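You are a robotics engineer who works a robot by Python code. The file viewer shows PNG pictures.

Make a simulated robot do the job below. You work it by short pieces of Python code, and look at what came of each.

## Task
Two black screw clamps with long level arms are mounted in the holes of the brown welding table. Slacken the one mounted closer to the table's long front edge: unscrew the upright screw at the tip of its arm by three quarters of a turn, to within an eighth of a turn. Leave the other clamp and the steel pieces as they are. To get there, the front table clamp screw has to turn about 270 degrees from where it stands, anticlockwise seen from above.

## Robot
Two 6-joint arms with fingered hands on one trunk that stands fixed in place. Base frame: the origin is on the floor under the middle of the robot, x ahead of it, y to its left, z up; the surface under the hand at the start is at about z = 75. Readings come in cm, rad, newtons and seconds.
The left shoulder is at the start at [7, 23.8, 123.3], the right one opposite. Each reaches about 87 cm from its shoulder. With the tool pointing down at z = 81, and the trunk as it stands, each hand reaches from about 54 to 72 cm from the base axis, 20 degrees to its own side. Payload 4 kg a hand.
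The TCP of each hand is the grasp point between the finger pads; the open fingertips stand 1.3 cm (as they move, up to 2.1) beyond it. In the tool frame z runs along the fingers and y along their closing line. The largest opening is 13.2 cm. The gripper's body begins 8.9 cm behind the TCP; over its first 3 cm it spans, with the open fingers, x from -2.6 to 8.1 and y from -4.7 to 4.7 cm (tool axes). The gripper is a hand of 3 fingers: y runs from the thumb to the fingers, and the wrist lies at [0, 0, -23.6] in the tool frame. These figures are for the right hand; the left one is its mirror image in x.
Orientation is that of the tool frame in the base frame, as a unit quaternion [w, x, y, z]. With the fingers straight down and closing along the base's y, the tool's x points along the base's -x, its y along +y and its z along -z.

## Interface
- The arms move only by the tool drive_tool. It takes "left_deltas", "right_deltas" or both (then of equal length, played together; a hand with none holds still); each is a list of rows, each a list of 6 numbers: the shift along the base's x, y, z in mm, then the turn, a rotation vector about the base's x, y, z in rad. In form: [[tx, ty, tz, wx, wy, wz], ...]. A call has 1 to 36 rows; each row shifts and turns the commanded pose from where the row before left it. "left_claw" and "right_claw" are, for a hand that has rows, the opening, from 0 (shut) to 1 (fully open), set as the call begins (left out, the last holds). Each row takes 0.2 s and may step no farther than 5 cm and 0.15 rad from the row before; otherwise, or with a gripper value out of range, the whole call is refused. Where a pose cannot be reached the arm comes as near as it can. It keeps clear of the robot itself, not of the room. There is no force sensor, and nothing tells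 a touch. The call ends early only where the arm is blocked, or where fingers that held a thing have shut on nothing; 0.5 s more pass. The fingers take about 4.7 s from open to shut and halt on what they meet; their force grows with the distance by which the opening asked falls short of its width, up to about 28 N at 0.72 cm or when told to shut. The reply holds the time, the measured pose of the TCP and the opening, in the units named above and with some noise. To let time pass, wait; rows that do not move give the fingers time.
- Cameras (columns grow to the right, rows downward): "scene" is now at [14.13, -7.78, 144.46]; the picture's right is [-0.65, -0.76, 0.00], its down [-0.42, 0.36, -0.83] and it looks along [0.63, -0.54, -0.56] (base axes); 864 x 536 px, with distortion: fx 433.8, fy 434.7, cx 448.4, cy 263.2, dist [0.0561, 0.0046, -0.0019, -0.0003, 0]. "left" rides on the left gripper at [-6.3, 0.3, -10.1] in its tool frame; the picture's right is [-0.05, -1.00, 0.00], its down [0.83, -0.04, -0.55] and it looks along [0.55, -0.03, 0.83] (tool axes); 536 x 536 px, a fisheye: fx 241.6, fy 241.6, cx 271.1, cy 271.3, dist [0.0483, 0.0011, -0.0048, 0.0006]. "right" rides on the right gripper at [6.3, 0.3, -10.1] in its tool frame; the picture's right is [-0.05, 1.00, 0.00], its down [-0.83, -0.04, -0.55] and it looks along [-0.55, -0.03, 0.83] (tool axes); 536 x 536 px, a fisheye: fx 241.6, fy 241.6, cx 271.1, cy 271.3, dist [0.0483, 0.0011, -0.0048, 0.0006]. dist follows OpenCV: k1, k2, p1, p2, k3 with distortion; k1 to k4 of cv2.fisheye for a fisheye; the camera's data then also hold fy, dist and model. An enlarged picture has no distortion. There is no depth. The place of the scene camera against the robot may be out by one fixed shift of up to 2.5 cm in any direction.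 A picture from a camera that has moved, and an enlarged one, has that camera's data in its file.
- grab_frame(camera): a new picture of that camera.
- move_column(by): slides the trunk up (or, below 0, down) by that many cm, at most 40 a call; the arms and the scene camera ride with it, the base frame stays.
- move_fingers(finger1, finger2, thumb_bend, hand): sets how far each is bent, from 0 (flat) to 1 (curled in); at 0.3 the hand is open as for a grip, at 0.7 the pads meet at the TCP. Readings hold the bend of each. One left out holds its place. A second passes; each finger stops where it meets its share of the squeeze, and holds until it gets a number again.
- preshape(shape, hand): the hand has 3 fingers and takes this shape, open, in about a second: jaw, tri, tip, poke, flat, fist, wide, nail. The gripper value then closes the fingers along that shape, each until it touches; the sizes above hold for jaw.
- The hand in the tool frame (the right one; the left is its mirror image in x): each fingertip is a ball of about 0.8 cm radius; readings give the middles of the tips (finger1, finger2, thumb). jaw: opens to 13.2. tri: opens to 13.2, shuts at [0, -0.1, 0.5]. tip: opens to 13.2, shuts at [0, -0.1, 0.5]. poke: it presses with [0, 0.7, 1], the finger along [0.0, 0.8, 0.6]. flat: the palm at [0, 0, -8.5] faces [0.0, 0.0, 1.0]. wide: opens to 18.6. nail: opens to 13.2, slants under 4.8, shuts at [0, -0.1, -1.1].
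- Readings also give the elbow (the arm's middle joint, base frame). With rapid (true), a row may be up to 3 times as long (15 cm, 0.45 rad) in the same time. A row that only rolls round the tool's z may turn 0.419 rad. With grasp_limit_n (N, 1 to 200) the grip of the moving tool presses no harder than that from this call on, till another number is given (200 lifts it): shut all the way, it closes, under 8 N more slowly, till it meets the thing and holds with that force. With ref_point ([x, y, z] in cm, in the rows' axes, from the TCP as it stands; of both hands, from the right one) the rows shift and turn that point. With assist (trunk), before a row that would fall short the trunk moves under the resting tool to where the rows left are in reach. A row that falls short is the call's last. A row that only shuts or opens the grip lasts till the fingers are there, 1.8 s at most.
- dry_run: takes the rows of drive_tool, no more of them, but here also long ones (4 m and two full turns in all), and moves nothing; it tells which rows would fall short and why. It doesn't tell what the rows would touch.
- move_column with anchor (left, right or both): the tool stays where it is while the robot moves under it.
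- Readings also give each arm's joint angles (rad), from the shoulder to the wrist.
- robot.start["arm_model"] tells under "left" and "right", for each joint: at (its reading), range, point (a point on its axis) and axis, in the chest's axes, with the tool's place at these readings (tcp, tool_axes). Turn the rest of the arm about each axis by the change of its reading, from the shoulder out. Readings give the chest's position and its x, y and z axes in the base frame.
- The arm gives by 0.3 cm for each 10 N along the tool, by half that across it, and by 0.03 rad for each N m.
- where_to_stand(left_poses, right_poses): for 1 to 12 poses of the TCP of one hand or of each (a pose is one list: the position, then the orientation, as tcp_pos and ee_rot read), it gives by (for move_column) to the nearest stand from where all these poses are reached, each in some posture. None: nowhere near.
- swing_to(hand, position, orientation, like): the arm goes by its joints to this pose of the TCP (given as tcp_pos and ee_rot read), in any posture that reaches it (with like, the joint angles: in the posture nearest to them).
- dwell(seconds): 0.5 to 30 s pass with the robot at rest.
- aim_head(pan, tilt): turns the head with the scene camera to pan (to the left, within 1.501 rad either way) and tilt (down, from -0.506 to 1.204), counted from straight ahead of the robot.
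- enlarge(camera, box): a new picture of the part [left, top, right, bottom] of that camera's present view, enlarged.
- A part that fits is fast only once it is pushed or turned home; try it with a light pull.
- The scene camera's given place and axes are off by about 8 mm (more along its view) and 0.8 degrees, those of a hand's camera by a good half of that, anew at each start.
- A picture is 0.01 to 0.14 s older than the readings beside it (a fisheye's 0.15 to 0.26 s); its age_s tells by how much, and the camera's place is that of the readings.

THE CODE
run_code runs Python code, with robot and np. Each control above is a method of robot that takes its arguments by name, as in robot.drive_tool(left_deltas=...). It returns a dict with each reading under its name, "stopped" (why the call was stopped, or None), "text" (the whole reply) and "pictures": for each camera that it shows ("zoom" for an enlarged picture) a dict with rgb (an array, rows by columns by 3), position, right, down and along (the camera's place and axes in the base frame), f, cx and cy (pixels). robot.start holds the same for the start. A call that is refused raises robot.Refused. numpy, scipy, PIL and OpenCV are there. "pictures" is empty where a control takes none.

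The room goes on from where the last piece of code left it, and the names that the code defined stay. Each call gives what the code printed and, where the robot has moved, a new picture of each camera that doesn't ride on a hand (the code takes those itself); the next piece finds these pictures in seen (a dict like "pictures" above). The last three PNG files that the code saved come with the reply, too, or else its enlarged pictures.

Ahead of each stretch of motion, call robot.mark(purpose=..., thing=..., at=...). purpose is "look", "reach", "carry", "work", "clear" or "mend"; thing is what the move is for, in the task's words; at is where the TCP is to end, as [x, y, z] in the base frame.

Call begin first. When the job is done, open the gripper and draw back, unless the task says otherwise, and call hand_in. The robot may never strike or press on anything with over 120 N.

Request:
begin()

```text
The code runs in /workdir/runs/start0.
t: 0.0
left_tcp_pos: [31.36, 32.66, 117.18]
left_ee_rot: [-0.001, 0.0, 1.0, 0.001]
left_finger_gap: 13.18
left_shape: jaw
left_bend: [0.3, 0.3, 0.3]
left_fingertips: [[-1.2, 7.36, 0.51], [1.18, 7.43, 0.47], [-0.06, -7.5, 0.42]]
left_joint angles: [0.302, 2.396, 0.0, 2.307, -0.733, 1.316, -1.08]
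left_elbow: [2.96, 45.48, 146.66]
right_tcp_pos: [36.24, -48.68, 117.42]
right_ee_rot: [-0.001, 0.001, 1.0, -0.001]
right_finger_gap: 13.21
right_shape: jaw
right_bend: [0.3, 0.3, 0.3]
right_fingertips: [[1.15, 7.41, 0.47], [-1.21, 7.39, 0.49], [0.04, -7.52, 0.39]]
right_joint angles: [0.48, 1.663, 0.0, 1.892, -1.323, 1.995, 1.923]
right_elbow: [8.25, -55.15, 127.42]
trunk travel left (down, up): [-67.9, 26.1]
chest position: [0.21, -0.16, 123.2]
chest axes: [[1.0, 0.0, -0.0012], [0.0, 1.0, 0.0005], [0.0012, -0.0005, 1.0]]
head pan, tilt: [-0.71, 0.592]
at 0 s; pictures: scene
```

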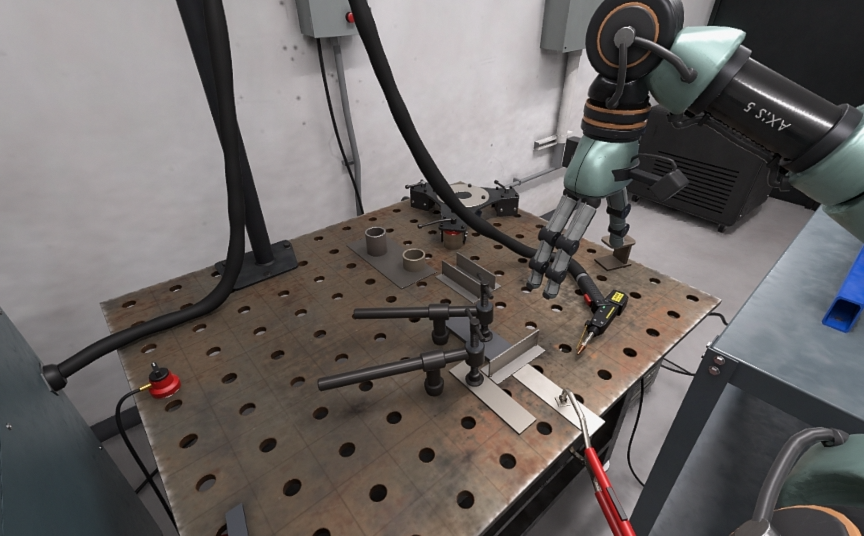

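```python
s=robot.start
print(s.keys())
p=s['pictures']['scene']
print({k:v for k,v in p.items() if k!='rgb'})
print(s['arm_model'])
r=robot.enlarge(camera='scene',box=[400,260,560,420])
print({k:v for k,v in r['pictures']['zoom'].items() if k!='rgb'}, r['pictures']['zoom']['rgb'].shape)
r2=robot.enlarge(camera='scene',box=[290,220,640,470])
```

```text
dict_keys(['stopped', 'text', 't', 'left_tcp_pos', 'left_ee_rot', 'left_finger_gap', 'left_shape', 'left_bend', 'left_fingertips', 'left_joint angles', 'left_elbow', 'right_tcp_pos', 'right_ee_rot', 'right_finger_gap', 'right_shape', 'right_bend', 'right_fingertips', 'right_joint angles', 'right_elbow', 'trunk travel left (down, up)', 'chest position', 'chest axes', 'head pan, tilt', 'pictures', 'arm_model'])
{'position': array([ 14.13,  -7.78, 144.46]), 'right': array([-6.526e-01, -7.577e-01,  4.000e-04]), 'down': array([-0.424 ,  0.3647, -0.829 ]), 'along': array([ 0.628 , -0.5412, -0.5592]), 'f': 433.8, 'cx': 448.4, 'cy': 263.2, 'fy': 434.7, 'dist': array([ 0.0561,  0.0046, -0.0019, -0.0003,  0.    ]), 'model': 'radial', 'age_s': 0.035}
{'left': {'at': [0.30107, 2.39669, 0.0, 2.30802, -0.73304, 1.31545, -1.08036], 'range': [[-1.15192, 2.96706], [-0.40143, 2.56563], [0.0, 0.0], [0.03491, 2.51327], [-2.86234, 2.86234], [-2.00713, 2.00713], [-3.00197, 3.00197]], 'point': [[6.85, 16.85, 0.04], [6.85, 23.83, 0.04], [4.74, 30.35, 6.79], [2.69, 45.57, 23.42], [12.74, 42.47, 23.03], [31.06, 32.69, 17.65], [31.07, 32.69, 12.15]], 'axis': [[0.0, -1.0, 0.0005], [0.9546, 0.0001, 0.2978], [0.0, 0.0, 0.0], [0.2019, 0.7348, -0.6475], [-0.8539, 0.4559, 0.2511], [0.471, 0.8821, 0.0002], [-0.0015, 0.0006, 1.0]], 'slides': [False, False, False, False, False, False, False], 'tcp': [31.09, 32.68, -5.99], 'tool_axes': [[-1.0, 0.0, -0.0015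], [0.0, 1.0, -0.0006], [0.0015, -0.0006, -1.0]]}, 'right': {'at': [0.48066, 1.66382, 0.0, 1.89229, -1.32313, 1.99561, 1.92283], 'range': [[-1.15192, 2.96706], [-0.40143, 2.56563], [0.0, 0.0], [0.03491, 2.51327], [-2.86234, 2.86234], [-2.00713, 2.00713], [-3.00197, 3.00197]], 'point': [[6.85, -16.73, 0.06], [6.85, -23.71, 0.06], [6.43, -33.28, 0.86], [8.12, -55.62, 4.1], [17.46, -55.27, 8.95], [35.79, -48.52, 17.82], [35.8, -48.52, 12.32]], 'axis': [[0.0, -1.0, 0.0005], [-0.8861, -0.0002, -0.4634], [0.0, 0.0, 0.0], [-0.4614, 0.0933, 0.8823], [0.8544, 0.3147, 0.4135], [-0.3449, 0.9386, -0.0019], [0.0021, -0.0012, -1.0]], 'slides': [False, False, False, False, False, False, False], 'tcp': [35.83, -48.55, -5.81], 'tool_axes': [[-1.0, -0.0002, -0.0021], [-0.0002, 1.0, -0.0012], [0.0021, -0.0012, -1.0]]}}
{'position': array([ 14.13,  -7.78, 144.46]), 'right': array([-6.526e-01, -7.577e-01,  4.000e-04]), 'down': array([-0.424 ,  0.3647, -0.829 ]), 'along': array([ 0.628 , -0.5412, -0.5592]), 'f': 1468.5, 'cx': 325.6, 'cy': 10.8, 'age_s': 0.035} (538, 864, 3)
at 0 s; pictures: 002_zoom.png, 003_zoom.png
```

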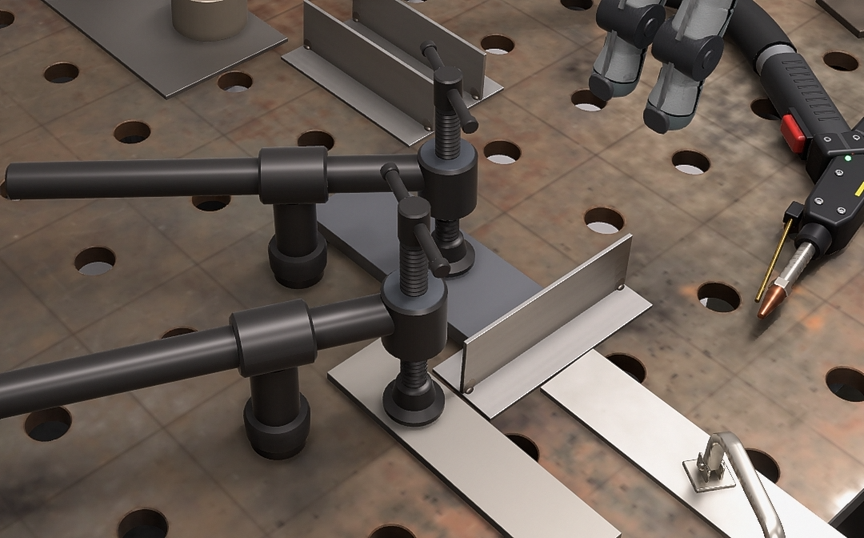

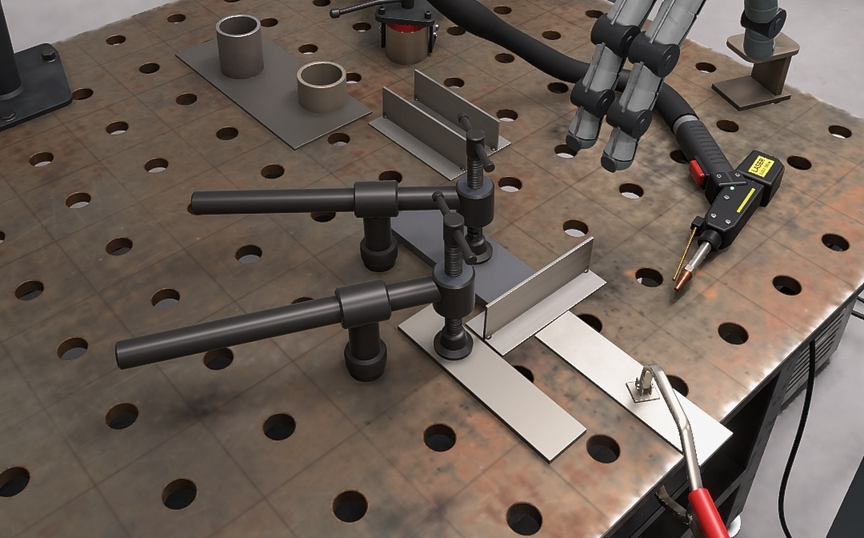

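```python
import cv2
from PIL import Image
from scipy.spatial.transform import Rotation as Rot
def ray(p,u,v):
    f=p['f']; fy=p.get('fy',f)
    K=np.array([[f,0,p['cx']],[0,fy,p['cy']],[0,0,1.]])
    pt=np.array([[[u,v]]],float)
    if 'dist' in p and p.get('model')=='radial':
        x,y=cv2.undistortPoints(pt,K,np.array(p['dist'],float))[0,0]
    elif 'dist' in p:
        x,y=cv2.fisheye.undistortPoints(pt,K,np.array(p['dist'],float)[:4])[0,0]
    else:
        x,y=(u-p['cx'])/f,(v-p['cy'])/fy
    d=x*np.array(p['right'])+y*np.array(p['down'])+np.array(p['along'])
    return np.array(p['position'],float),d/np.linalg.norm(d)
def onz(p,u,v,z):
    o,d=ray(p,u,v); return o+d*(z-o[2])/d[2]
def proj(p,P):
    P=np.atleast_2d(np.array(P,float))-np.array(p['position'])
    c=np.stack([P@np.array(p['right']),P@np.array(p['down']),P@np.array(p['along'])],1)
    f=p['f']; fy=p.get('fy',f)
    K=np.array([[f,0,p['cx']],[0,fy,p['cy']],[0,0,1.]])
    if 'dist' in p and p.get('model')=='radial':
        return cv2.projectPoints(c,np.zeros(3),np.zeros(3),K,np.array(p['dist'],float))[0][:,0]
    elif 'dist' in p:
        return cv2.fisheye.projectPoints(c[None],np.zeros(3),np.zeros(3),K,np.array(p['dist'],float)[:4])[0][0]
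    return np.stack([c[:,0]/c[:,2]*f+p['cx'],c[:,1]/c[:,2]*fy+p['cy']],1)
def tri(rays):
    A=np.zeros((3,3));b=np.zeros(3)
    for o,d in rays:
        M=np.eye(3)-np.outer(d,d);A+=M;b+=M@o
    X=np.linalg.solve(A,b)
    return X,[np.linalg.norm(np.cross(X-o,d)) for o,d in rays]
def meta(p): return {k:v for k,v in p.items() if k!='rgb'}
P0=robot.start['pictures']['scene']
Z0a=r['pictures']['zoom']; Z0b=r2['pictures']['zoom']
for n,uv in dict(c1=(100,303),c2=(720,299),edge=(480,535),edge2=(175,525),far=(440,187),pad=(474,380),post=(433,390),pad2=(485,337),post2=(439,341)).items():
    print(n,onz(P0,*uv,75).round(1))
R0=robot.grab_frame(camera='right')['pictures']['right']
print(meta(R0))
Image.fromarray(R0['rgb']).resize((1072,1072),Image.LANCZOS).save('r0.png')
Z0c=robot.enlarge(camera='scene',box=[440,270,520,395])['pictures']['zoom']
print(meta(Z0c),Z0c['rgb'].shape)
Image.fromarray(Z0c['rgb']).save('z0c.png')
L0=robot.grab_frame(camera='left')['pictures']['left']
Image.fromarray(L0['rgb']).save('l0.png')
```

```text
c1 [134.2   0.8  75. ]
c2 [  35.6 -116.    75. ]
edge [ 35.  -31.9  75. ]
edge2 [66.   0.9 75. ]
far [ 134.  -106.8   75. ]
pad [ 56.4 -51.2  75. ]
post [ 59.9 -43.2  75. ]
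pad2 [ 63.9 -61.7  75. ]
post2 [ 69.7 -52.9  75. ]
{'position': array([ 29.66, -48.62, 127.24]), 'right': array([ 5.200e-02,  9.987e-01, -1.000e-04]), 'down': array([ 0.8307, -0.0431,  0.5551]), 'along': array([ 0.5544, -0.029 , -0.8318]), 'f': 241.6, 'cx': 271.1, 'cy': 271.3, 'fy': 241.6, 'dist': array([ 0.0483,  0.0011, -0.0048,  0.0006]), 'model': 'fisheye', 'age_s': 0.247}
{'position': array([ 14.13,  -7.78, 144.46]), 'right': array([-6.526e-01, -7.577e-01,  4.000e-04]), 'down': array([-0.424 ,  0.3647, -0.829 ]), 'along': array([ 0.628 , -0.5412, -0.5592]), 'f': 1876.5, 'cx': 295.5, 'cy': -29.5, 'age_s': 0.035} (538, 864, 3)
at 0 s; pictures: r0.png, z0c.png, l0.png
```

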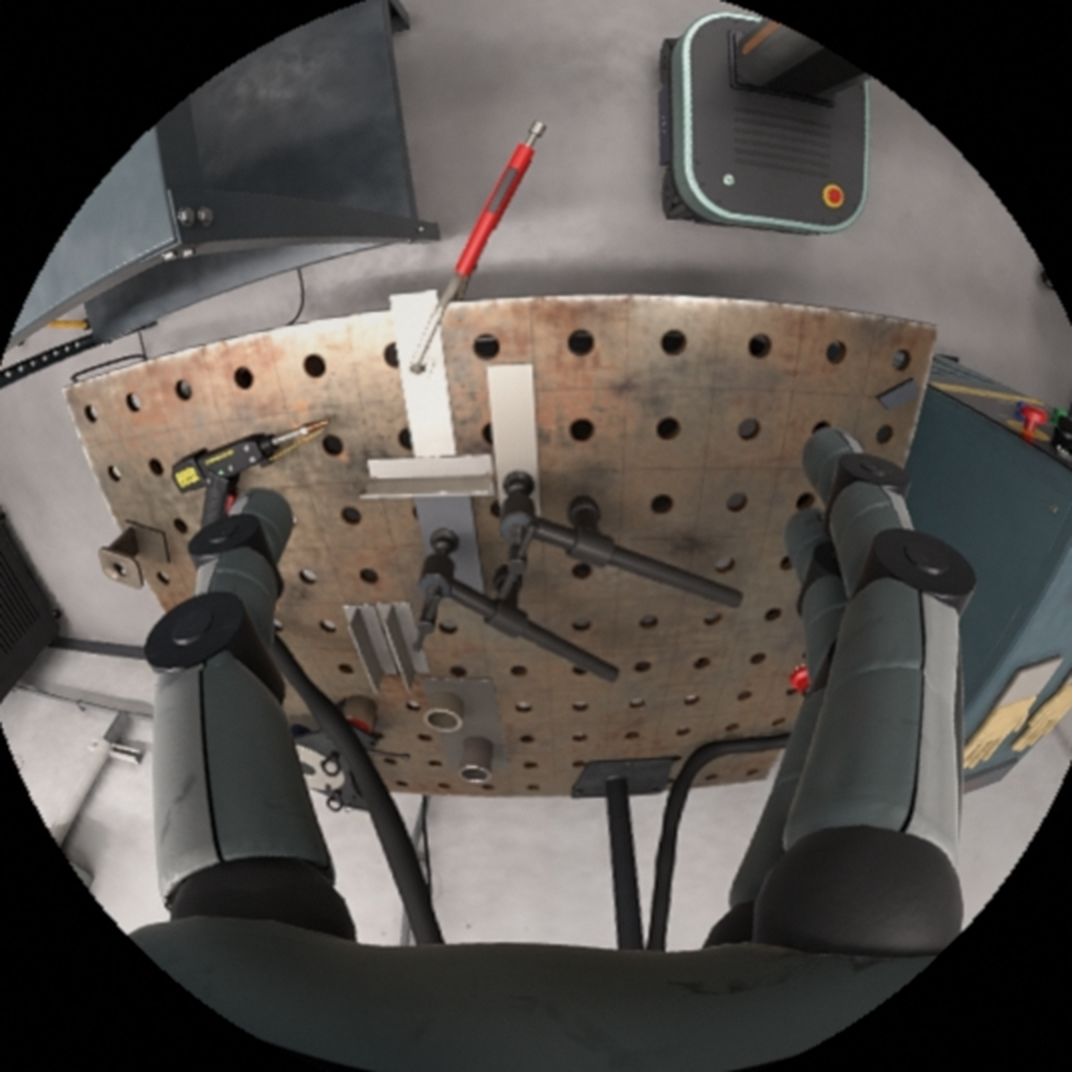

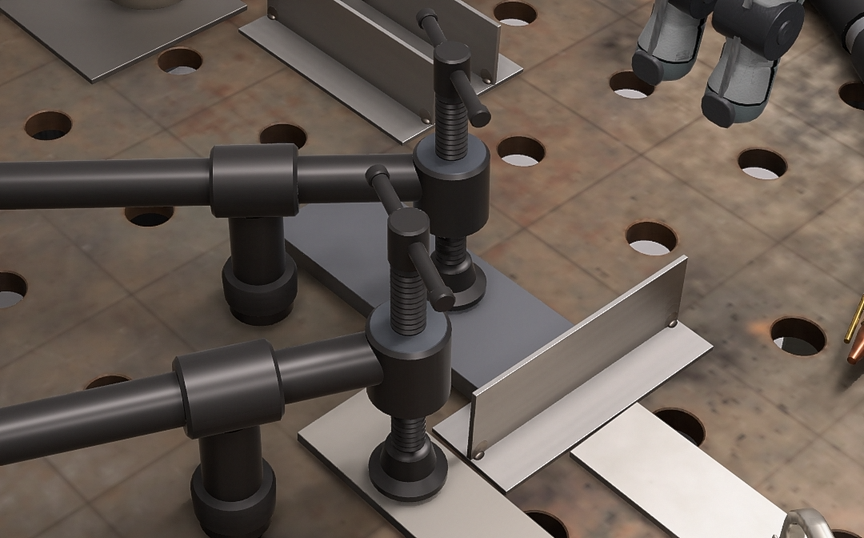

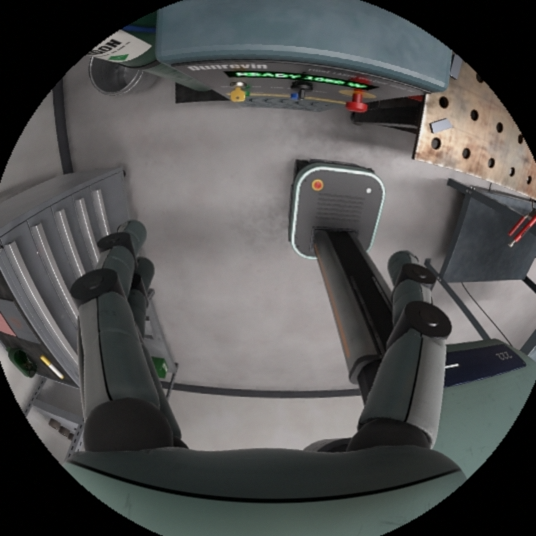

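```python
ZR0=robot.enlarge(camera='right',box=[200,220,320,340])['pictures']['zoom']
print(meta(ZR0),ZR0['rgb'].shape)
Z0d=robot.enlarge(camera='scene',box=[455,300,495,350])['pictures']['zoom']
print(meta(Z0d),Z0d['rgb'].shape)
def show(p,name,box=None,s=2,g=1.0):
    im=p['rgb'] if isinstance(p,dict) else p
    if box: im=im[box[1]:box[3],box[0]:box[2]]
    im=(255*(im/255.)**g).astype(np.uint8)
    Image.fromarray(im).resize((int(im.shape[1]*s),int(im.shape[0]*s)),Image.BICUBIC).save(name)
show(ZR0,'a.png',s=2,g=0.7)
show(Z0d,'b.png',s=1.5,g=0.7)
```

```text
{'position': array([ 29.66, -48.62, 127.24]), 'right': array([ 5.200e-02,  9.987e-01, -1.000e-04]), 'down': array([ 0.8307, -0.0431,  0.5551]), 'along': array([ 0.5544, -0.029 , -0.8318]), 'f': 1032.2, 'cx': 318.9, 'cy': 227.5, 'age_s': 0.247} (536, 536, 3)
{'position': array([ 14.13,  -7.78, 144.46]), 'right': array([-6.526e-01, -7.577e-01,  4.000e-04]), 'down': array([-0.424 ,  0.3647, -0.829 ]), 'along': array([ 0.628 , -0.5412, -0.5592]), 'f': 4679.2, 'cx': 145.4, 'cy': -395.9, 'age_s': 0.035} (538, 864, 3)
at 0 s; pictures: a.png, b.png
```

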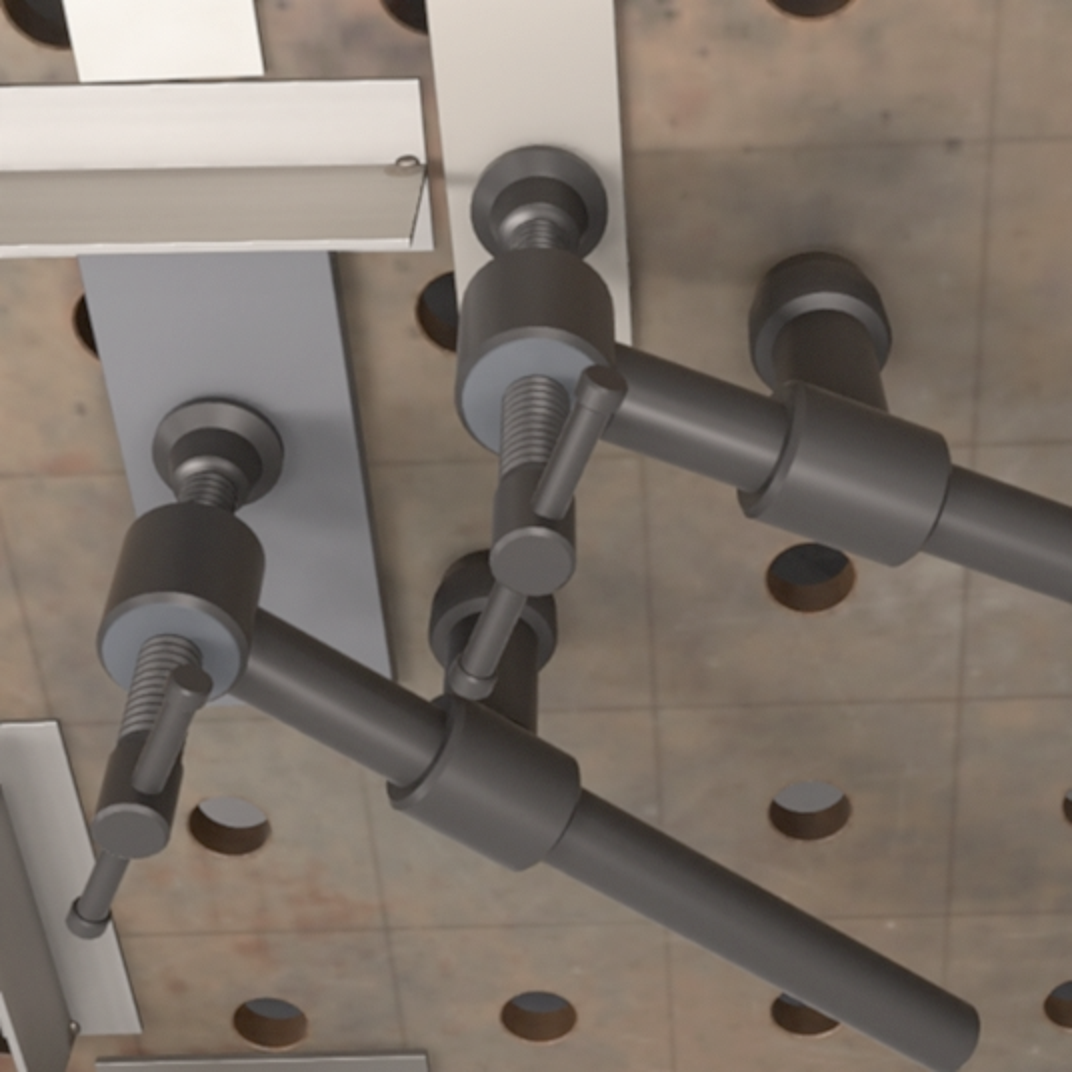

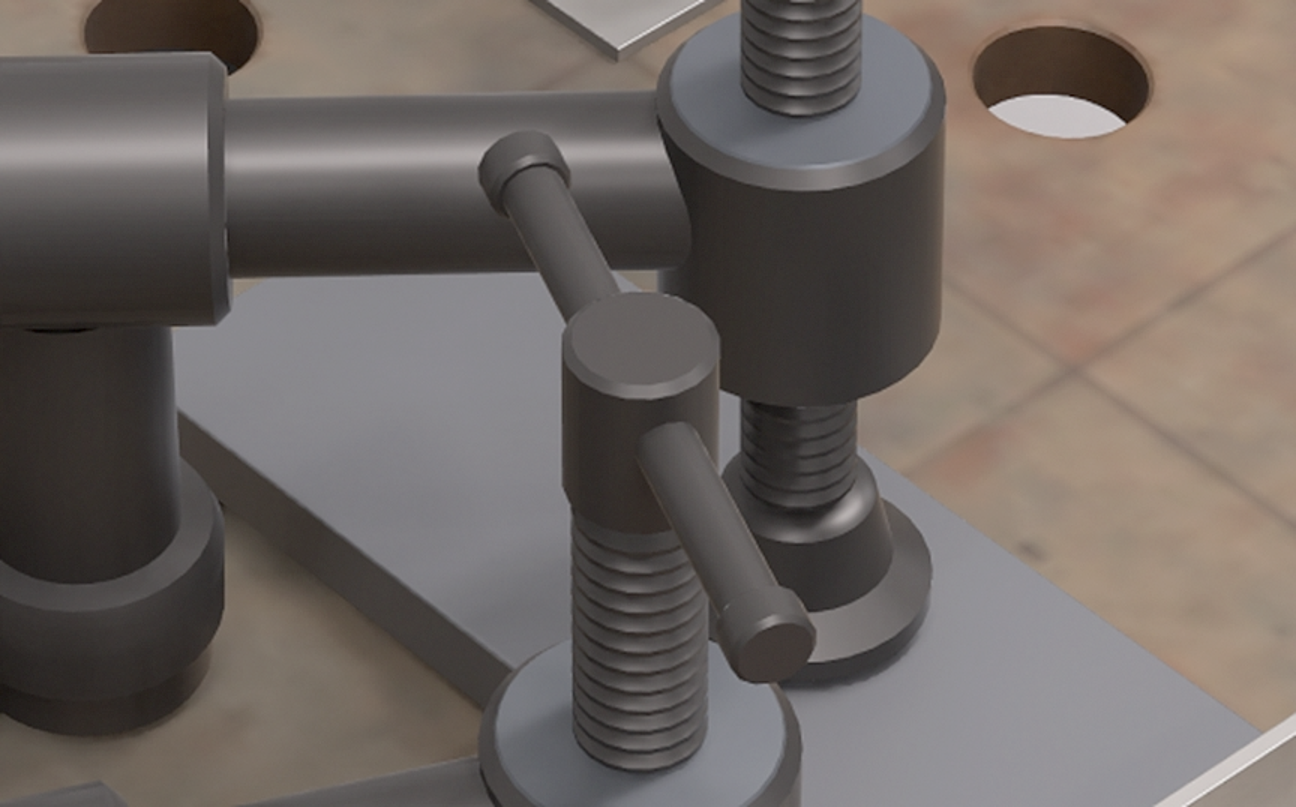

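```python
def T2(a,b): 
    X,e=tri([ray(ZR0,a[0]/2-.25,a[1]/2-.25),b]); return X.round(2),np.round(e,2)
d=lambda u,v: ray(Z0d,u/1.5,v/1.5)
c=lambda u,v: ray(Z0c,u,v)
print('head top',T2((532,562),d(641,339)))
print('near end',T2((603,381),d(774,651)))
print('near knob',T2((600,390),d(765,634)))
print('far knob',T2((474,677),d(524,172)))
print('pad',T2((539,207),c(408,467)))
print('head2 top',T2((130,833),c(452,53)))
print('near end2',T2((190,680),c(481,118)))
print('far knob2',T2((89,918),c(428,19)))
print('pad2',T2((217,455),c(450,280)))
print('T corner',T2((419,80),c(507,490)))
print('T top corner',T2((411,243),c(472,393)))
print('white plate c',T2((262,74),c(570,453)))
print('grey plate corner',T2((428,1054),c(247,7)))
for uv in [(811,577),(810,811),(539,1016),(270,1021),(230,825)]:
    print(onz(ZR0,uv[0]/2,uv[1]/2,75).round(2))
for uv in [(797,336),(651,238),(521,151),(762,163),(515,14),(180,61),(48,125)]:
    print(onz(Z0c,*uv,75).round(2))
```

```text
head top (array([ 58.33, -52.59,  88.7 ]), array([0.11, 0.11]))
near end (array([ 54.01, -50.66,  87.96]), array([0.18, 0.18]))
near knob (array([ 54.23, -50.74,  88.  ]), array([0.19, 0.19]))
far knob (array([ 62.38, -54.4 ,  87.77]), array([0.03, 0.03]))
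pad (array([ 57.57, -52.92,  72.69]), array([0.44, 0.44]))
head2 top (array([ 67.13, -63.92,  87.68]), array([0.07, 0.07]))
near end2 (array([ 62.68, -61.65,  87.15]), array([0.08, 0.08]))
far knob2 (array([ 70.96, -65.95,  86.86]), array([0.13, 0.13]))
pad2 (array([ 65.95, -63.99,  72.35]), array([0.36, 0.36]))
T corner (array([ 53.75, -56.07,  71.99]), array([0.49, 0.49]))
T top corner (array([ 56.78, -56.31,  76.14]), array([0.44, 0.44]))
white plate c (array([ 53.69, -60.7 ,  71.24]), array([0.54, 0.54]))
grey plate corner (array([ 74.56, -56.75,  89.47]), array([0.28, 0.28]))
[ 69.4 -45.2  75. ]
[ 79.48 -45.29  75.  ]
[ 89.32 -55.41  75.  ]
[ 89.07 -65.44  75.  ]
[ 79.1  -65.31  75.  ]
[ 49.89 -72.62  75.  ]
[ 59.66 -72.67  75.  ]
[ 69.45 -72.7   75.  ]
[ 59.66 -82.42  75.  ]
[ 79.2 -82.4  75. ]
[ 89.21 -63.07  75.  ]
[ 89.31 -53.3   75.  ]
at 0 s; pictures: none, as the robot has not moved
```

```python
def rect(p,x0,x1,y0,y1,z=75,s=10):
    xs=np.arange(x1,x0,-1/s); ys=np.arange(y1,y0,-1/s)
    X,Y=np.meshgrid(xs,ys,indexing='ij')
    uv=proj(p,np.stack([X.ravel(),Y.ravel(),np.full(X.size,z)],1)).reshape(*X.shape,2).astype(np.float32)
    return cv2.remap(p['rgb'],uv[...,0],uv[...,1],cv2.INTER_CUBIC)
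ZS=[robot.enlarge(camera='scene',box=b)['pictures']['zoom'] for b in ([330,390,560,535],[470,280,700,423],[180,260,410,403],[150,390,380,533],[330,230,560,373])]
ZR=[robot.enlarge(camera='right',box=b)['pictures']['zoom'] for b in ([230,150,390,310],[110,150,270,310],[230,260,390,420],[130,250,290,410])]
a=rect(P0,30,110,-100,-10,s=8); b=rect(R0,30,110,-100,-10,s=8)
Image.fromarray(np.hstack([a,b])).save('a.png')
```

```text
at 0 s; pictures: a.png
```

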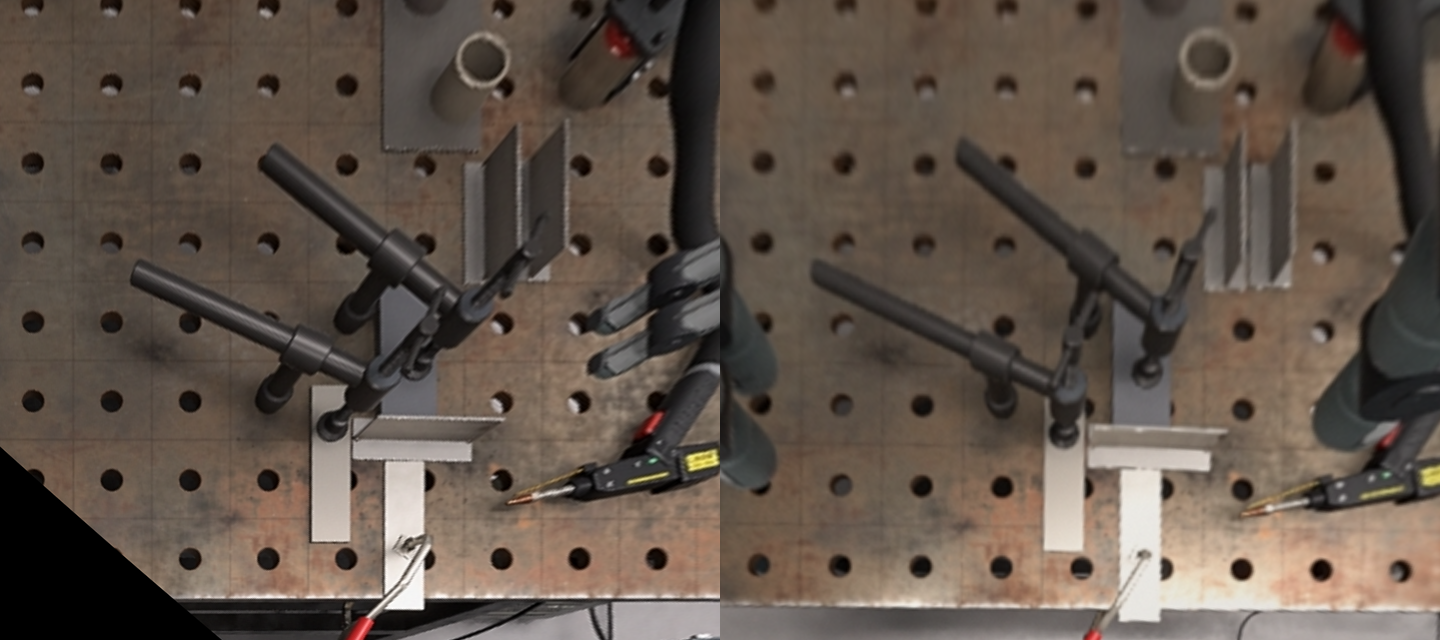

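```python
from scipy.optimize import least_squares
from scipy.ndimage import map_coordinates, gaussian_filter
def fit_hole(p,c,z=75):
    c=np.array(c,float); H,W=p['rgb'].shape[:2]
    img=[gaussian_filter(p['rgb'][...,k].astype(float),0.7) for k in range(3)]
    th=np.linspace(0,2*np.pi,72,endpoint=False); U=np.stack([np.cos(th),np.sin(th)],1)
    def samp(pts):
        sh=pts.shape[:-1]; pts=pts.reshape(-1,2)
        uv=proj(p,np.c_[pts,np.full(len(pts),z)])
        if uv[:,0].min()<1 or uv[:,1].min()<1 or uv[:,0].max()>W-2 or uv[:,1].max()>H-2: return None
        return np.stack([map_coordinates(i,[uv[:,1],uv[:,0]],order=1) for i in img],-1).reshape(*sh,3)
    g=np.arange(-.6,.61,.1); off=np.stack(np.meshgrid(g,g),-1).reshape(-1,2)
    A=samp(c+off[:,None]+1.28*U[None]); B=samp(c+off[:,None]+1.55*U[None])
    if A is None or B is None: return None
    sc=np.minimum(np.abs(B-A).mean(-1),30).mean(1); c=c+off[sc.argmax()]
    rs=np.arange(1.15,1.7,.01)
    S=samp(c+rs[None,:,None]*U[:,None])
    G=np.gradient(S.mean(-1),axis=1); k=G.argmax(1); w=G.max(1)
    pts=c+rs[k][:,None]*U; ok=w>0.3*np.median(w)
    f=least_squares(lambda q:np.linalg.norm(pts[ok]-q[:2],axis=1)-q[2],[*c,1.4],loss='cauchy',f_scale=.02)
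    return f.x,(np.abs(f.fun)<.04).sum()/72
def collect(ps,guess):
    out=[]
    for p in ps:
        for i in range(7):
            for j in range(-4,5):
                r_=fit_hole(p,guess(i,j))
                if r_ and r_[1]>.7:
                    out.append((i,j,*r_[0],r_[1]))
    return np.array(out)
HS=collect(ZS+[Z0a,Z0c],lambda i,j:(40.1+9.85*i,-43.4+9.8*j))
HR=collect(ZR+[ZR0],lambda i,j:(39.2+10.03*i+.08*j,-45.1+10.03*j-.08*i))
print(len(HS),len(HR),HS[:,4].mean(),HR[:,4].mean())
def fitcam(p,H):
    o=np.array(p['position']); D=np.c_[H[:,2:4],np.full(len(H),75)]-o; D/=np.linalg.norm(D,axis=1)[:,None]
    G=np.c_[39.3+10*H[:,0],-45.1+10*H[:,1],np.full(len(H),75)]
    def res(q):
        E=G-(o+q[:3]); n=np.linalg.norm(E,axis=1)[:,None]
        return ((Rot.from_rotvec(q[3:]).apply(D)-E/n)*n).ravel()
    f=least_squares(res,np.zeros(6),loss='soft_l1',f_scale=.02)
    print(f.x[:3].round(2),np.degrees(f.x[3:]).round(2),f.fun.std())
    return f.x
qS=fitcam(P0,HS); qR=fitcam(R0,HR)
def corr(p,q):
    p=dict(p); R=Rot.from_rotvec(q[3:])
    p['position']=np.array(p['position'])+q[:3]
    for k in('right','down','along'): p[k]=R.apply(np.array(p[k]))
    return p
cZR0=corr(ZR0,qR)
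def T2(a,b): 
    X,e=tri([ray(cZR0,a[0]/2-.25,a[1]/2-.25),b]); return X.round(2),np.round(e,2)
d=lambda u,v: ray(corr(Z0d,qS),u/1.5,v/1.5)
c=lambda u,v: ray(corr(Z0c,qS),u,v)
print('head top',T2((532,562),d(641,339)))
print('near end',T2((603,381),d(774,651)))
print('near knob',T2((600,390),d(765,634)))
print('far knob',T2((474,677),d(524,172)))
print('pad',T2((539,207),c(408,467)))
print('head2 top',T2((130,833),c(452,53)))
print('near end2',T2((190,680),c(481,118)))
print('far knob2',T2((89,918),c(428,19)))
print('pad2',T2((217,455),c(450,280)))
print('T corner',T2((419,80),c(507,490)))
print('T top corner',T2((411,243),c(472,393)))
print('white plate c',T2((262,74),c(570,453)))
```

```text
33 24 1.379846586756646 1.4121949238284284
[-0.89 -0.28  1.39] [-0.41  0.31 -0.14] 0.00969520976250235
[ 0.03  0.26 -0.31] [-0.43 -0.13  0.46] 0.010080087176984508
head top (array([ 55.82, -52.03,  91.87]), array([0.01, 0.01]))
near end (array([ 51.9 , -50.34,  90.95]), array([0.03, 0.03]))
near knob (array([ 52.1 , -50.41,  91.  ]), array([0.02, 0.02]))
far knob (array([ 59.51, -53.65,  91.14]), array([0.02, 0.02]))
pad (array([ 55.45, -52.6 ,  76.15]), array([0.03, 0.03]))
head2 top (array([ 63.19, -61.95,  91.96]), array([0.04, 0.04]))
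near end2 (array([ 59.25, -60.02,  91.29]), array([0., 0.]))
far knob2 (array([ 66.63, -63.73,  91.29]), array([0.05, 0.05]))
pad2 (array([ 62.64, -62.48,  77.07]), array([0.02, 0.02]))
T corner (array([ 51.79, -55.6 ,  75.56]), array([0.02, 0.02]))
T top corner (array([ 54.49, -55.66,  79.84]), array([0.04, 0.04]))
white plate c (array([ 51.59, -59.85,  75.2 ]), array([0.03, 0.03]))
at 0 s; pictures: none, as the robot has not moved
```

```python
AM=robot.start['arm_model']['right']
def fk(q,st=robot.start,pts=False):
    R=np.eye(3);t=np.zeros(3);J=[]
    for a,p,q0,qq in zip(AM['axis'],AM['point'],AM['at'],q):
        a=np.array(a,float);p=np.array(p,float)
        J.append(R@p+t)
        if np.linalg.norm(a)<.5: continue
        Ri=Rot.from_rotvec(a/np.linalg.norm(a)*(qq-q0)).as_matrix()
        t=t+R@(p-Ri@p);R=R@Ri
    C=np.array(st['chest axes']).T;c0=np.array(st['chest position'])
    out=(c0+C@(R@np.array(AM['tcp'])+t),C@R@np.array(AM['tool_axes']).T)
    return out+([c0+C@j for j in J],) if pts else out
def ik(P,Rm,q0,st=robot.start):
    def res(x):
        p,R=fk([x[0],x[1],0,*x[2:]],st)
        return np.r_[p-P,30*Rot.from_matrix(R@Rm.T).as_rotvec()]
    f=least_squares(res,[q0[0],q0[1],*q0[3:]])
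    return np.array([f.x[0],f.x[1],0,*f.x[2:]]),f.cost
Rdown=np.diag([-1.,1,-1])
q0=robot.start['right_joint angles']
for yaw in(-23.6,0,13):
  for dz in (0,-10,-20,10):
    st=dict(robot.start); st['chest position']=np.array(st['chest position'])+[0,0,dz]
    q,cst=ik(np.array([55.8,-52,91]),Rot.from_euler('z',yaw,degrees=True).as_matrix()@Rdown,q0,st)
    print(yaw,dz,q.round(2),round(cst,4),fk(q,st,True)[2][3].round(1))
ZH=robot.enlarge(camera='scene',box=[510,170,660,310])['pictures']['zoom']
show(ZH,'a.png',s=1.6,g=0.7)
ZS1=robot.enlarge(camera='scene',box=[440,300,510,392])['pictures']['zoom']
show(ZS1,'b.png',box=[232,0,632,538],s=2,g=0.6)
ZR1=robot.enlarge(camera='right',box=[220,228,300,308])['pictures']['zoom']
show(ZR1,'c.png',s=2,g=0.6)
```

```text
-23.6 0 [ 0.74  0.62  0.    1.13 -2.66  1.93  1.71] 0.0 [ 26.8 -42.6 106. ]
-23.6 -10 [-0.86  2.5   0.    1.17 -0.47  1.06  1.71] 0.0 [ 28.4 -43.  127.8]
-23.6 -20 [-0.71  2.53  0.    1.09 -0.47  1.27  1.71] 0.0 [ 26.4 -42.2 121.3]
-23.6 10 [ 0.66  0.56  0.    0.95 -2.71  1.69  1.67] 0.0 [ 26.1 -40.9 113.7]
0 0 [ 0.74  0.62  0.    1.13 -2.66  1.93  1.3 ] 0.0 [ 26.8 -42.6 106. ]
0 -10 [-0.86  2.5   0.    1.17 -0.47  1.06  1.3 ] 0.0 [ 28.4 -43.  127.8]
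0 -20 [-0.71  2.53  0.    1.09 -0.47  1.27  1.29] 0.0 [ 26.4 -42.2 121.3]
0 10 [ 0.66  0.56  0.    0.95 -2.71  1.69  1.25] 0.0 [ 26.1 -40.9 113.7]
13 0 [ 0.74  0.62  0.    1.13 -2.66  1.93  1.07] 0.0 [ 26.8 -42.6 106. ]
13 -10 [ 0.91  0.64  0.    1.17 -2.69  2.14  1.07] 0.0 [ 29.2 -43.   99.9]
13 -20 [-0.71  2.53  0.    1.1  -0.47  1.27  1.07] 0.0 [ 26.4 -42.2 121.3]
13 10 [ 0.66  0.56  0.    0.95 -2.71  1.69  1.03] 0.0 [ 26.1 -40.9 113.7]
at 0 s; pictures: a.png, b.png, c.png
```

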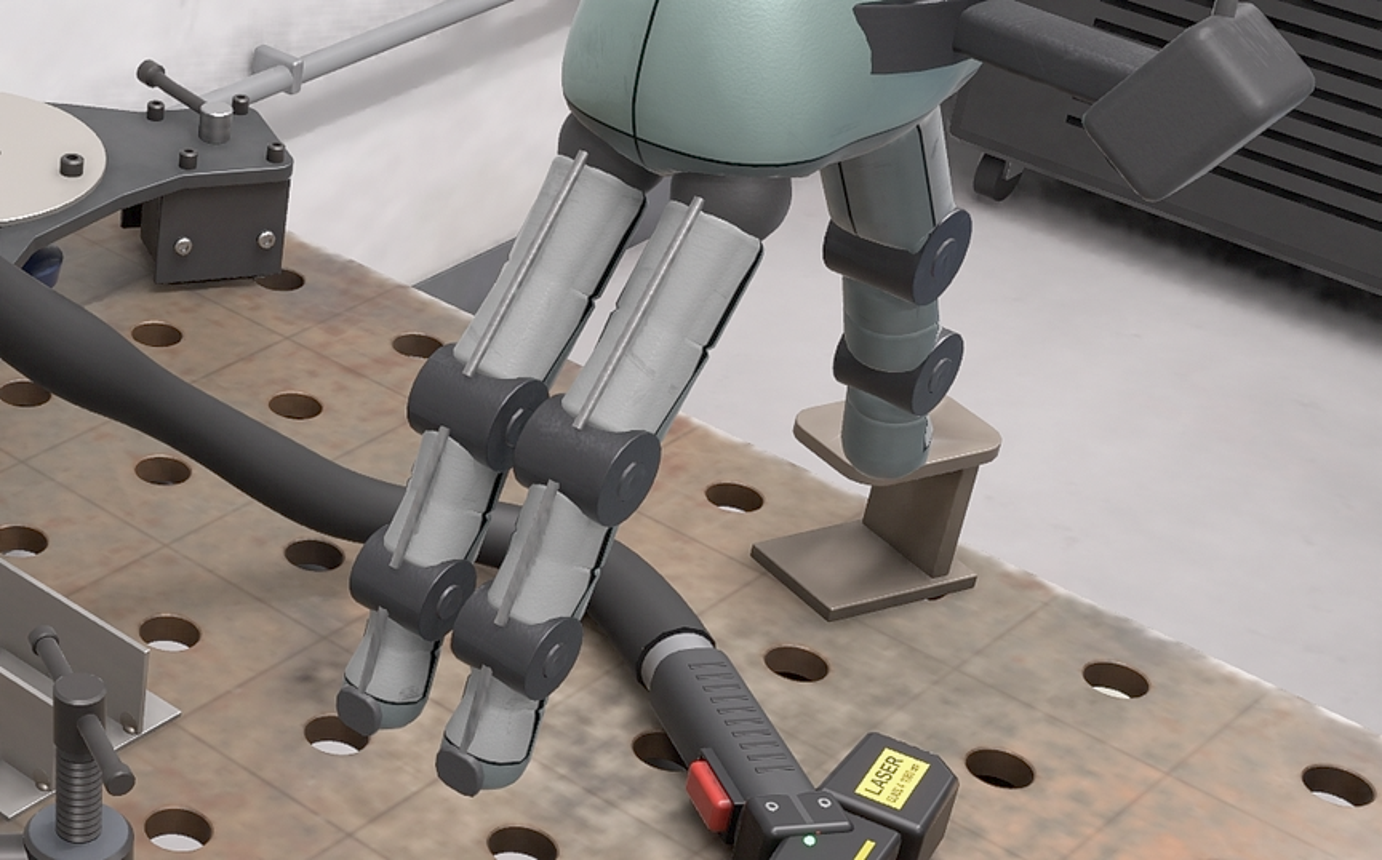

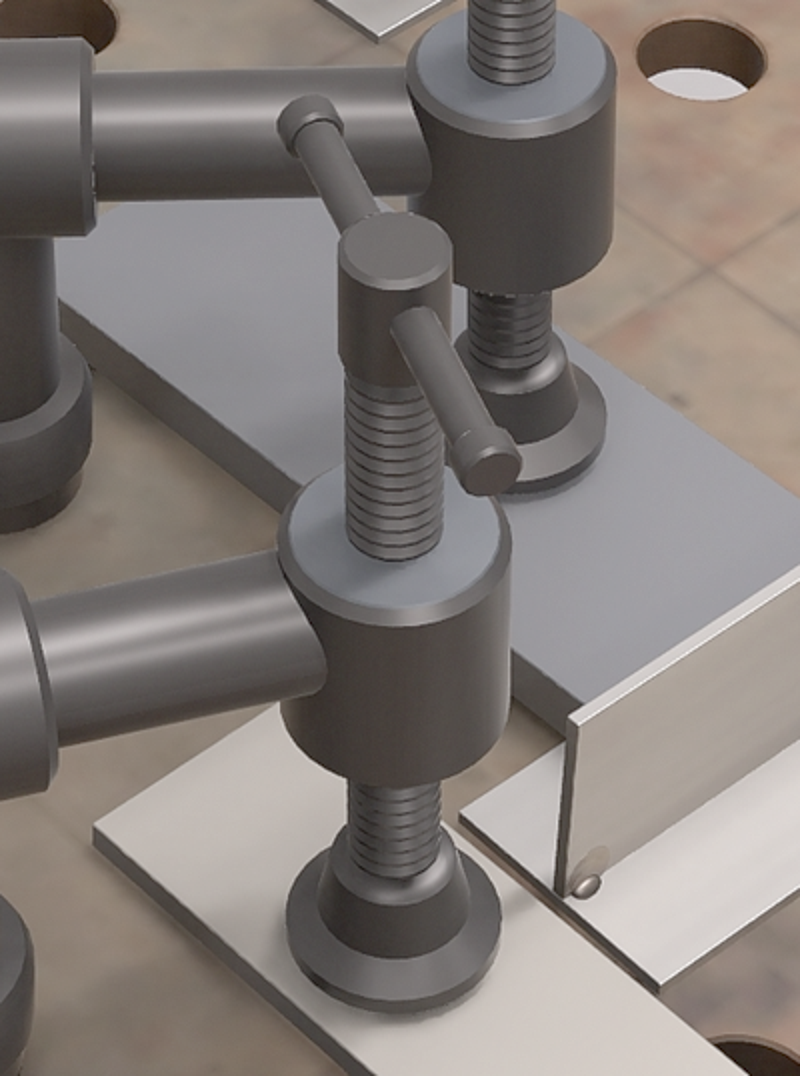

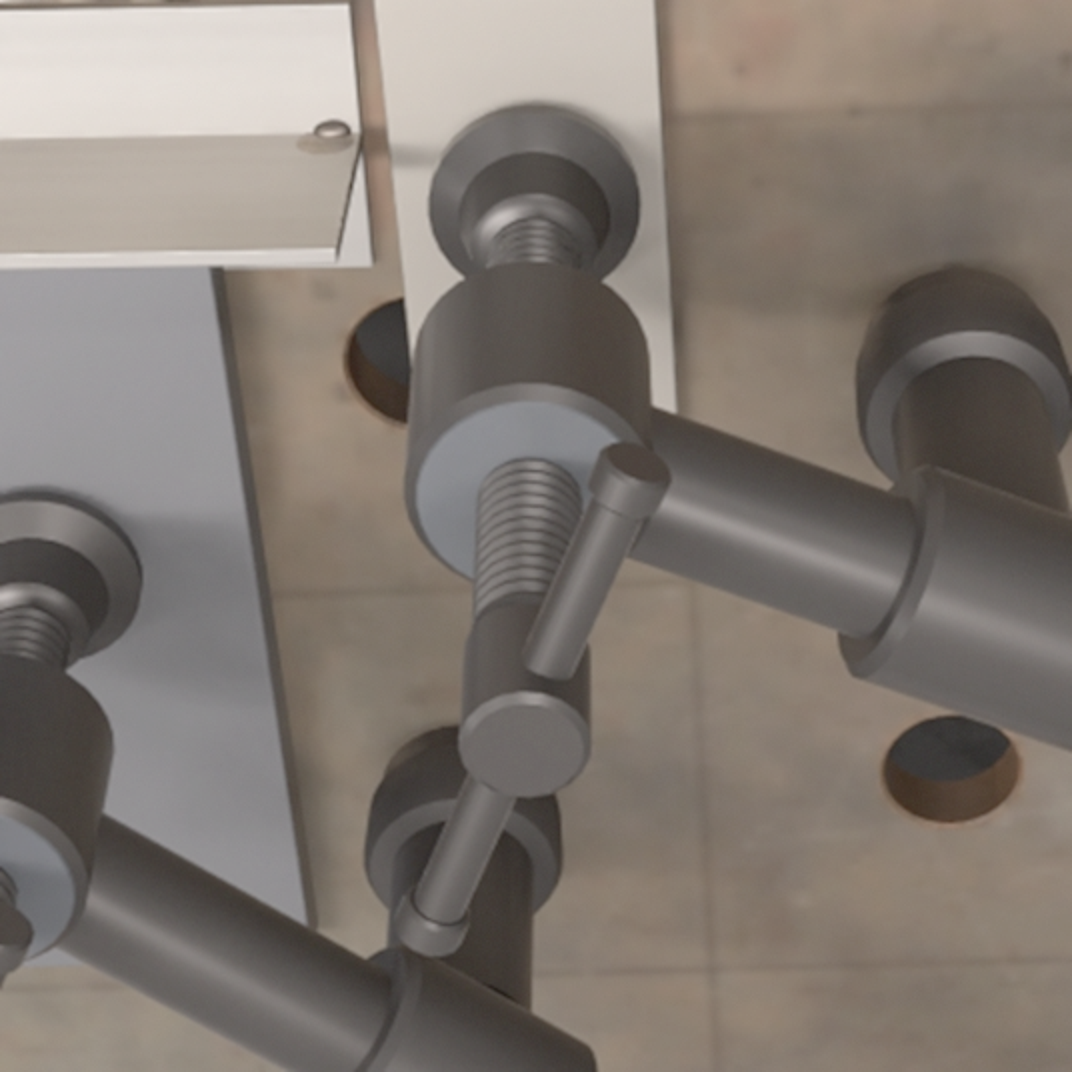

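```python
def Rq(q): return Rot.from_quat([q[1],q[2],q[3],q[0]])
def tips(st): return np.array(st['right_tcp_pos'])+Rq(st['right_ee_rot']).apply(np.array(st['right_fingertips']))
def overlay(p,name,balls=(),lines=(),s=2,g=.7,box=None):
    im=(255*(p['rgb']/255.)**g).astype(np.uint8)
    im=cv2.resize(im,None,fx=s,fy=s,interpolation=cv2.INTER_CUBIC)
    L=list(lines)
    for c_,r_ in balls:
        dv=c_-p['position'];dv/=np.linalg.norm(dv);a=np.cross(dv,[.1,.2,1]);a/=np.linalg.norm(a);b=np.cross(dv,a)
        th=np.linspace(0,2*np.pi,60);L.append(c_+r_*(np.cos(th)[:,None]*a+np.sin(th)[:,None]*b))
    for l in L:
        uv=(proj(p,l)+.5)*s-.5
        cv2.polylines(im,[np.round(uv*16).astype(np.int32)],False,(255,255,0),1,cv2.LINE_AA,4)
    if box: im=im[int(box[1]*s):int(box[3]*s),int(box[0]*s):int(box[2]*s)]
    Image.fromarray(im).save(name)
tp=tips(robot.start)
overlay(corr(ZH,qS),'a.png',[(t,.85) for t in tp],s=1.6)
overlay(corr(R0,qR),'b.png',[(t,.85) for t in tp],s=3,box=[60,180,500,400])
hp=np.array([55.82,-52.03,91.87]);pd=np.array([55.45,-52.6,76.15]);ax=(hp-pd)/np.linalg.norm(hp-pd)
bar=np.array([59.51,-53.65,91.14])-np.array([52.1,-50.41,91.]);bar-=ax*(bar@ax);bar/=np.linalg.norm(bar)
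Rg=np.stack([-bar,np.cross(-ax,-bar),-ax],1);print(ax,bar,Rg)
p0=np.array(robot.start['right_tcp_pos']);R0m=Rq(robot.start['right_ee_rot'])
pre=hp+5*ax
w=(Rot.from_matrix(Rg)*R0m.inv()).as_rotvec()
q=np.array(q0)
for t in np.linspace(0,1,21):
    q,cst=ik(p0+t*(pre-p0),(Rot.from_rotvec(w*t)*R0m).as_matrix(),q);print(round(t,2),q.round(2),round(cst,3),fk(q,robot.start,True)[2][3].round(0))
print(ik(hp-.6*ax,Rg,q))
rows=[[*((pre-p0)*10/12),*(w/12)]]*12+[[*(-56*ax/3),0,0,0]]*3+[[0,0,0,*(ax*np.radians(15))]]*19
print(robot.dry_run(right_deltas=[list(map(float,r)) for r in rows])['text'])
```

```text
[0.02351493 0.03622571 0.99906694] [ 0.91580418 -0.40156416 -0.00699465] [[-0.91580418  0.40093609 -0.02351493]
 [ 0.40156416  0.91511416 -0.03622571]
 [ 0.00699465 -0.04261841 -0.99906694]]
0.0 [ 0.41  1.75  0.    1.88 -1.27  1.91  1.9 ] 0.0 [  7. -55. 130.]
0.05 [ 0.33  1.81  0.    1.87 -1.25  1.82  1.89] 0.0 [  7. -55. 132.]
0.1 [ 0.24  1.87  0.    1.85 -1.22  1.73  1.89] 0.0 [  8. -54. 133.]
0.15 [ 0.17  1.92  0.    1.83 -1.2   1.65  1.88] 0.0 [  8. -54. 135.]
0.2 [ 0.09  1.97  0.    1.81 -1.17  1.57  1.88] 0.0 [  9. -53. 136.]
0.25 [ 0.01  2.02  0.    1.79 -1.14  1.5   1.87] 0.0 [ 10. -53. 137.]
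0.3 [-0.06  2.06  0.    1.77 -1.11  1.43  1.87] 0.0 [ 11. -52. 138.]
0.35 [-0.13  2.11  0.    1.74 -1.07  1.37  1.87] 0.0 [ 12. -51. 139.]
0.4 [-0.2   2.15  0.    1.71 -1.04  1.31  1.86] 0.0 [ 13. -51. 140.]
0.45 [-0.27  2.19  0.    1.68 -1.    1.25  1.86] 0.0 [ 15. -50. 140.]
0.5 [-0.33  2.23  0.    1.64 -0.96  1.21  1.85] 0.0 [ 16. -49. 141.]
0.55 [-0.4   2.26  0.    1.61 -0.91  1.16  1.84] 0.0 [ 18. -49. 141.]
0.6 [-0.46  2.3   0.    1.57 -0.87  1.12  1.83] 0.0 [ 19. -48. 141.]
0.65 [-0.53  2.33  0.    1.53 -0.82  1.09  1.82] 0.0 [ 21. -47. 141.]
0.7 [-0.59  2.37  0.    1.49 -0.77  1.06  1.81] 0.0 [ 22. -46. 141.]
0.75 [-0.65  2.4   0.    1.44 -0.72  1.03  1.8 ] 0.0 [ 24. -46. 140.]
0.8 [-0.71  2.43  0.    1.39 -0.67  1.01  1.78] 0.0 [ 25. -45. 140.]
0.85 [-0.77  2.45  0.    1.34 -0.62  1.    1.77] 0.0 [ 26. -44. 139.]
0.9 [-0.83  2.48  0.    1.29 -0.57  0.99  1.76] 0.0 [ 28. -44. 138.]
0.95 [-0.89  2.51  0.    1.23 -0.51  0.99  1.74] 0.0 [ 29. -43. 137.]
1.0 [-0.96  2.53  0.    1.16 -0.46  0.99  1.73] 0.0 [ 30. -42. 136.]
(array([-1.09155532,  2.54111732,  0.        ,  1.12482909, -0.39820141,
        0.8926169 ,  1.69641797]), np.float64(3.097654696299168e-26))
right hand would fall short: row 34 (row 34: joint 2, 6 at its end (1 is at the shoulder); short by 0.1 cm and 0.262 rad; another posture of the arm reaches the last pose; with assist the robot looks for a place from which the rows are in reach)
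right fingertips at the last pose, as now bent (base frame): [[63.0, -51.9, 90.6], [62.7, -54.2, 90.7], [48.1, -50.9, 91.0]]
at 0 s; pictures: scene, a.png, b.png
```

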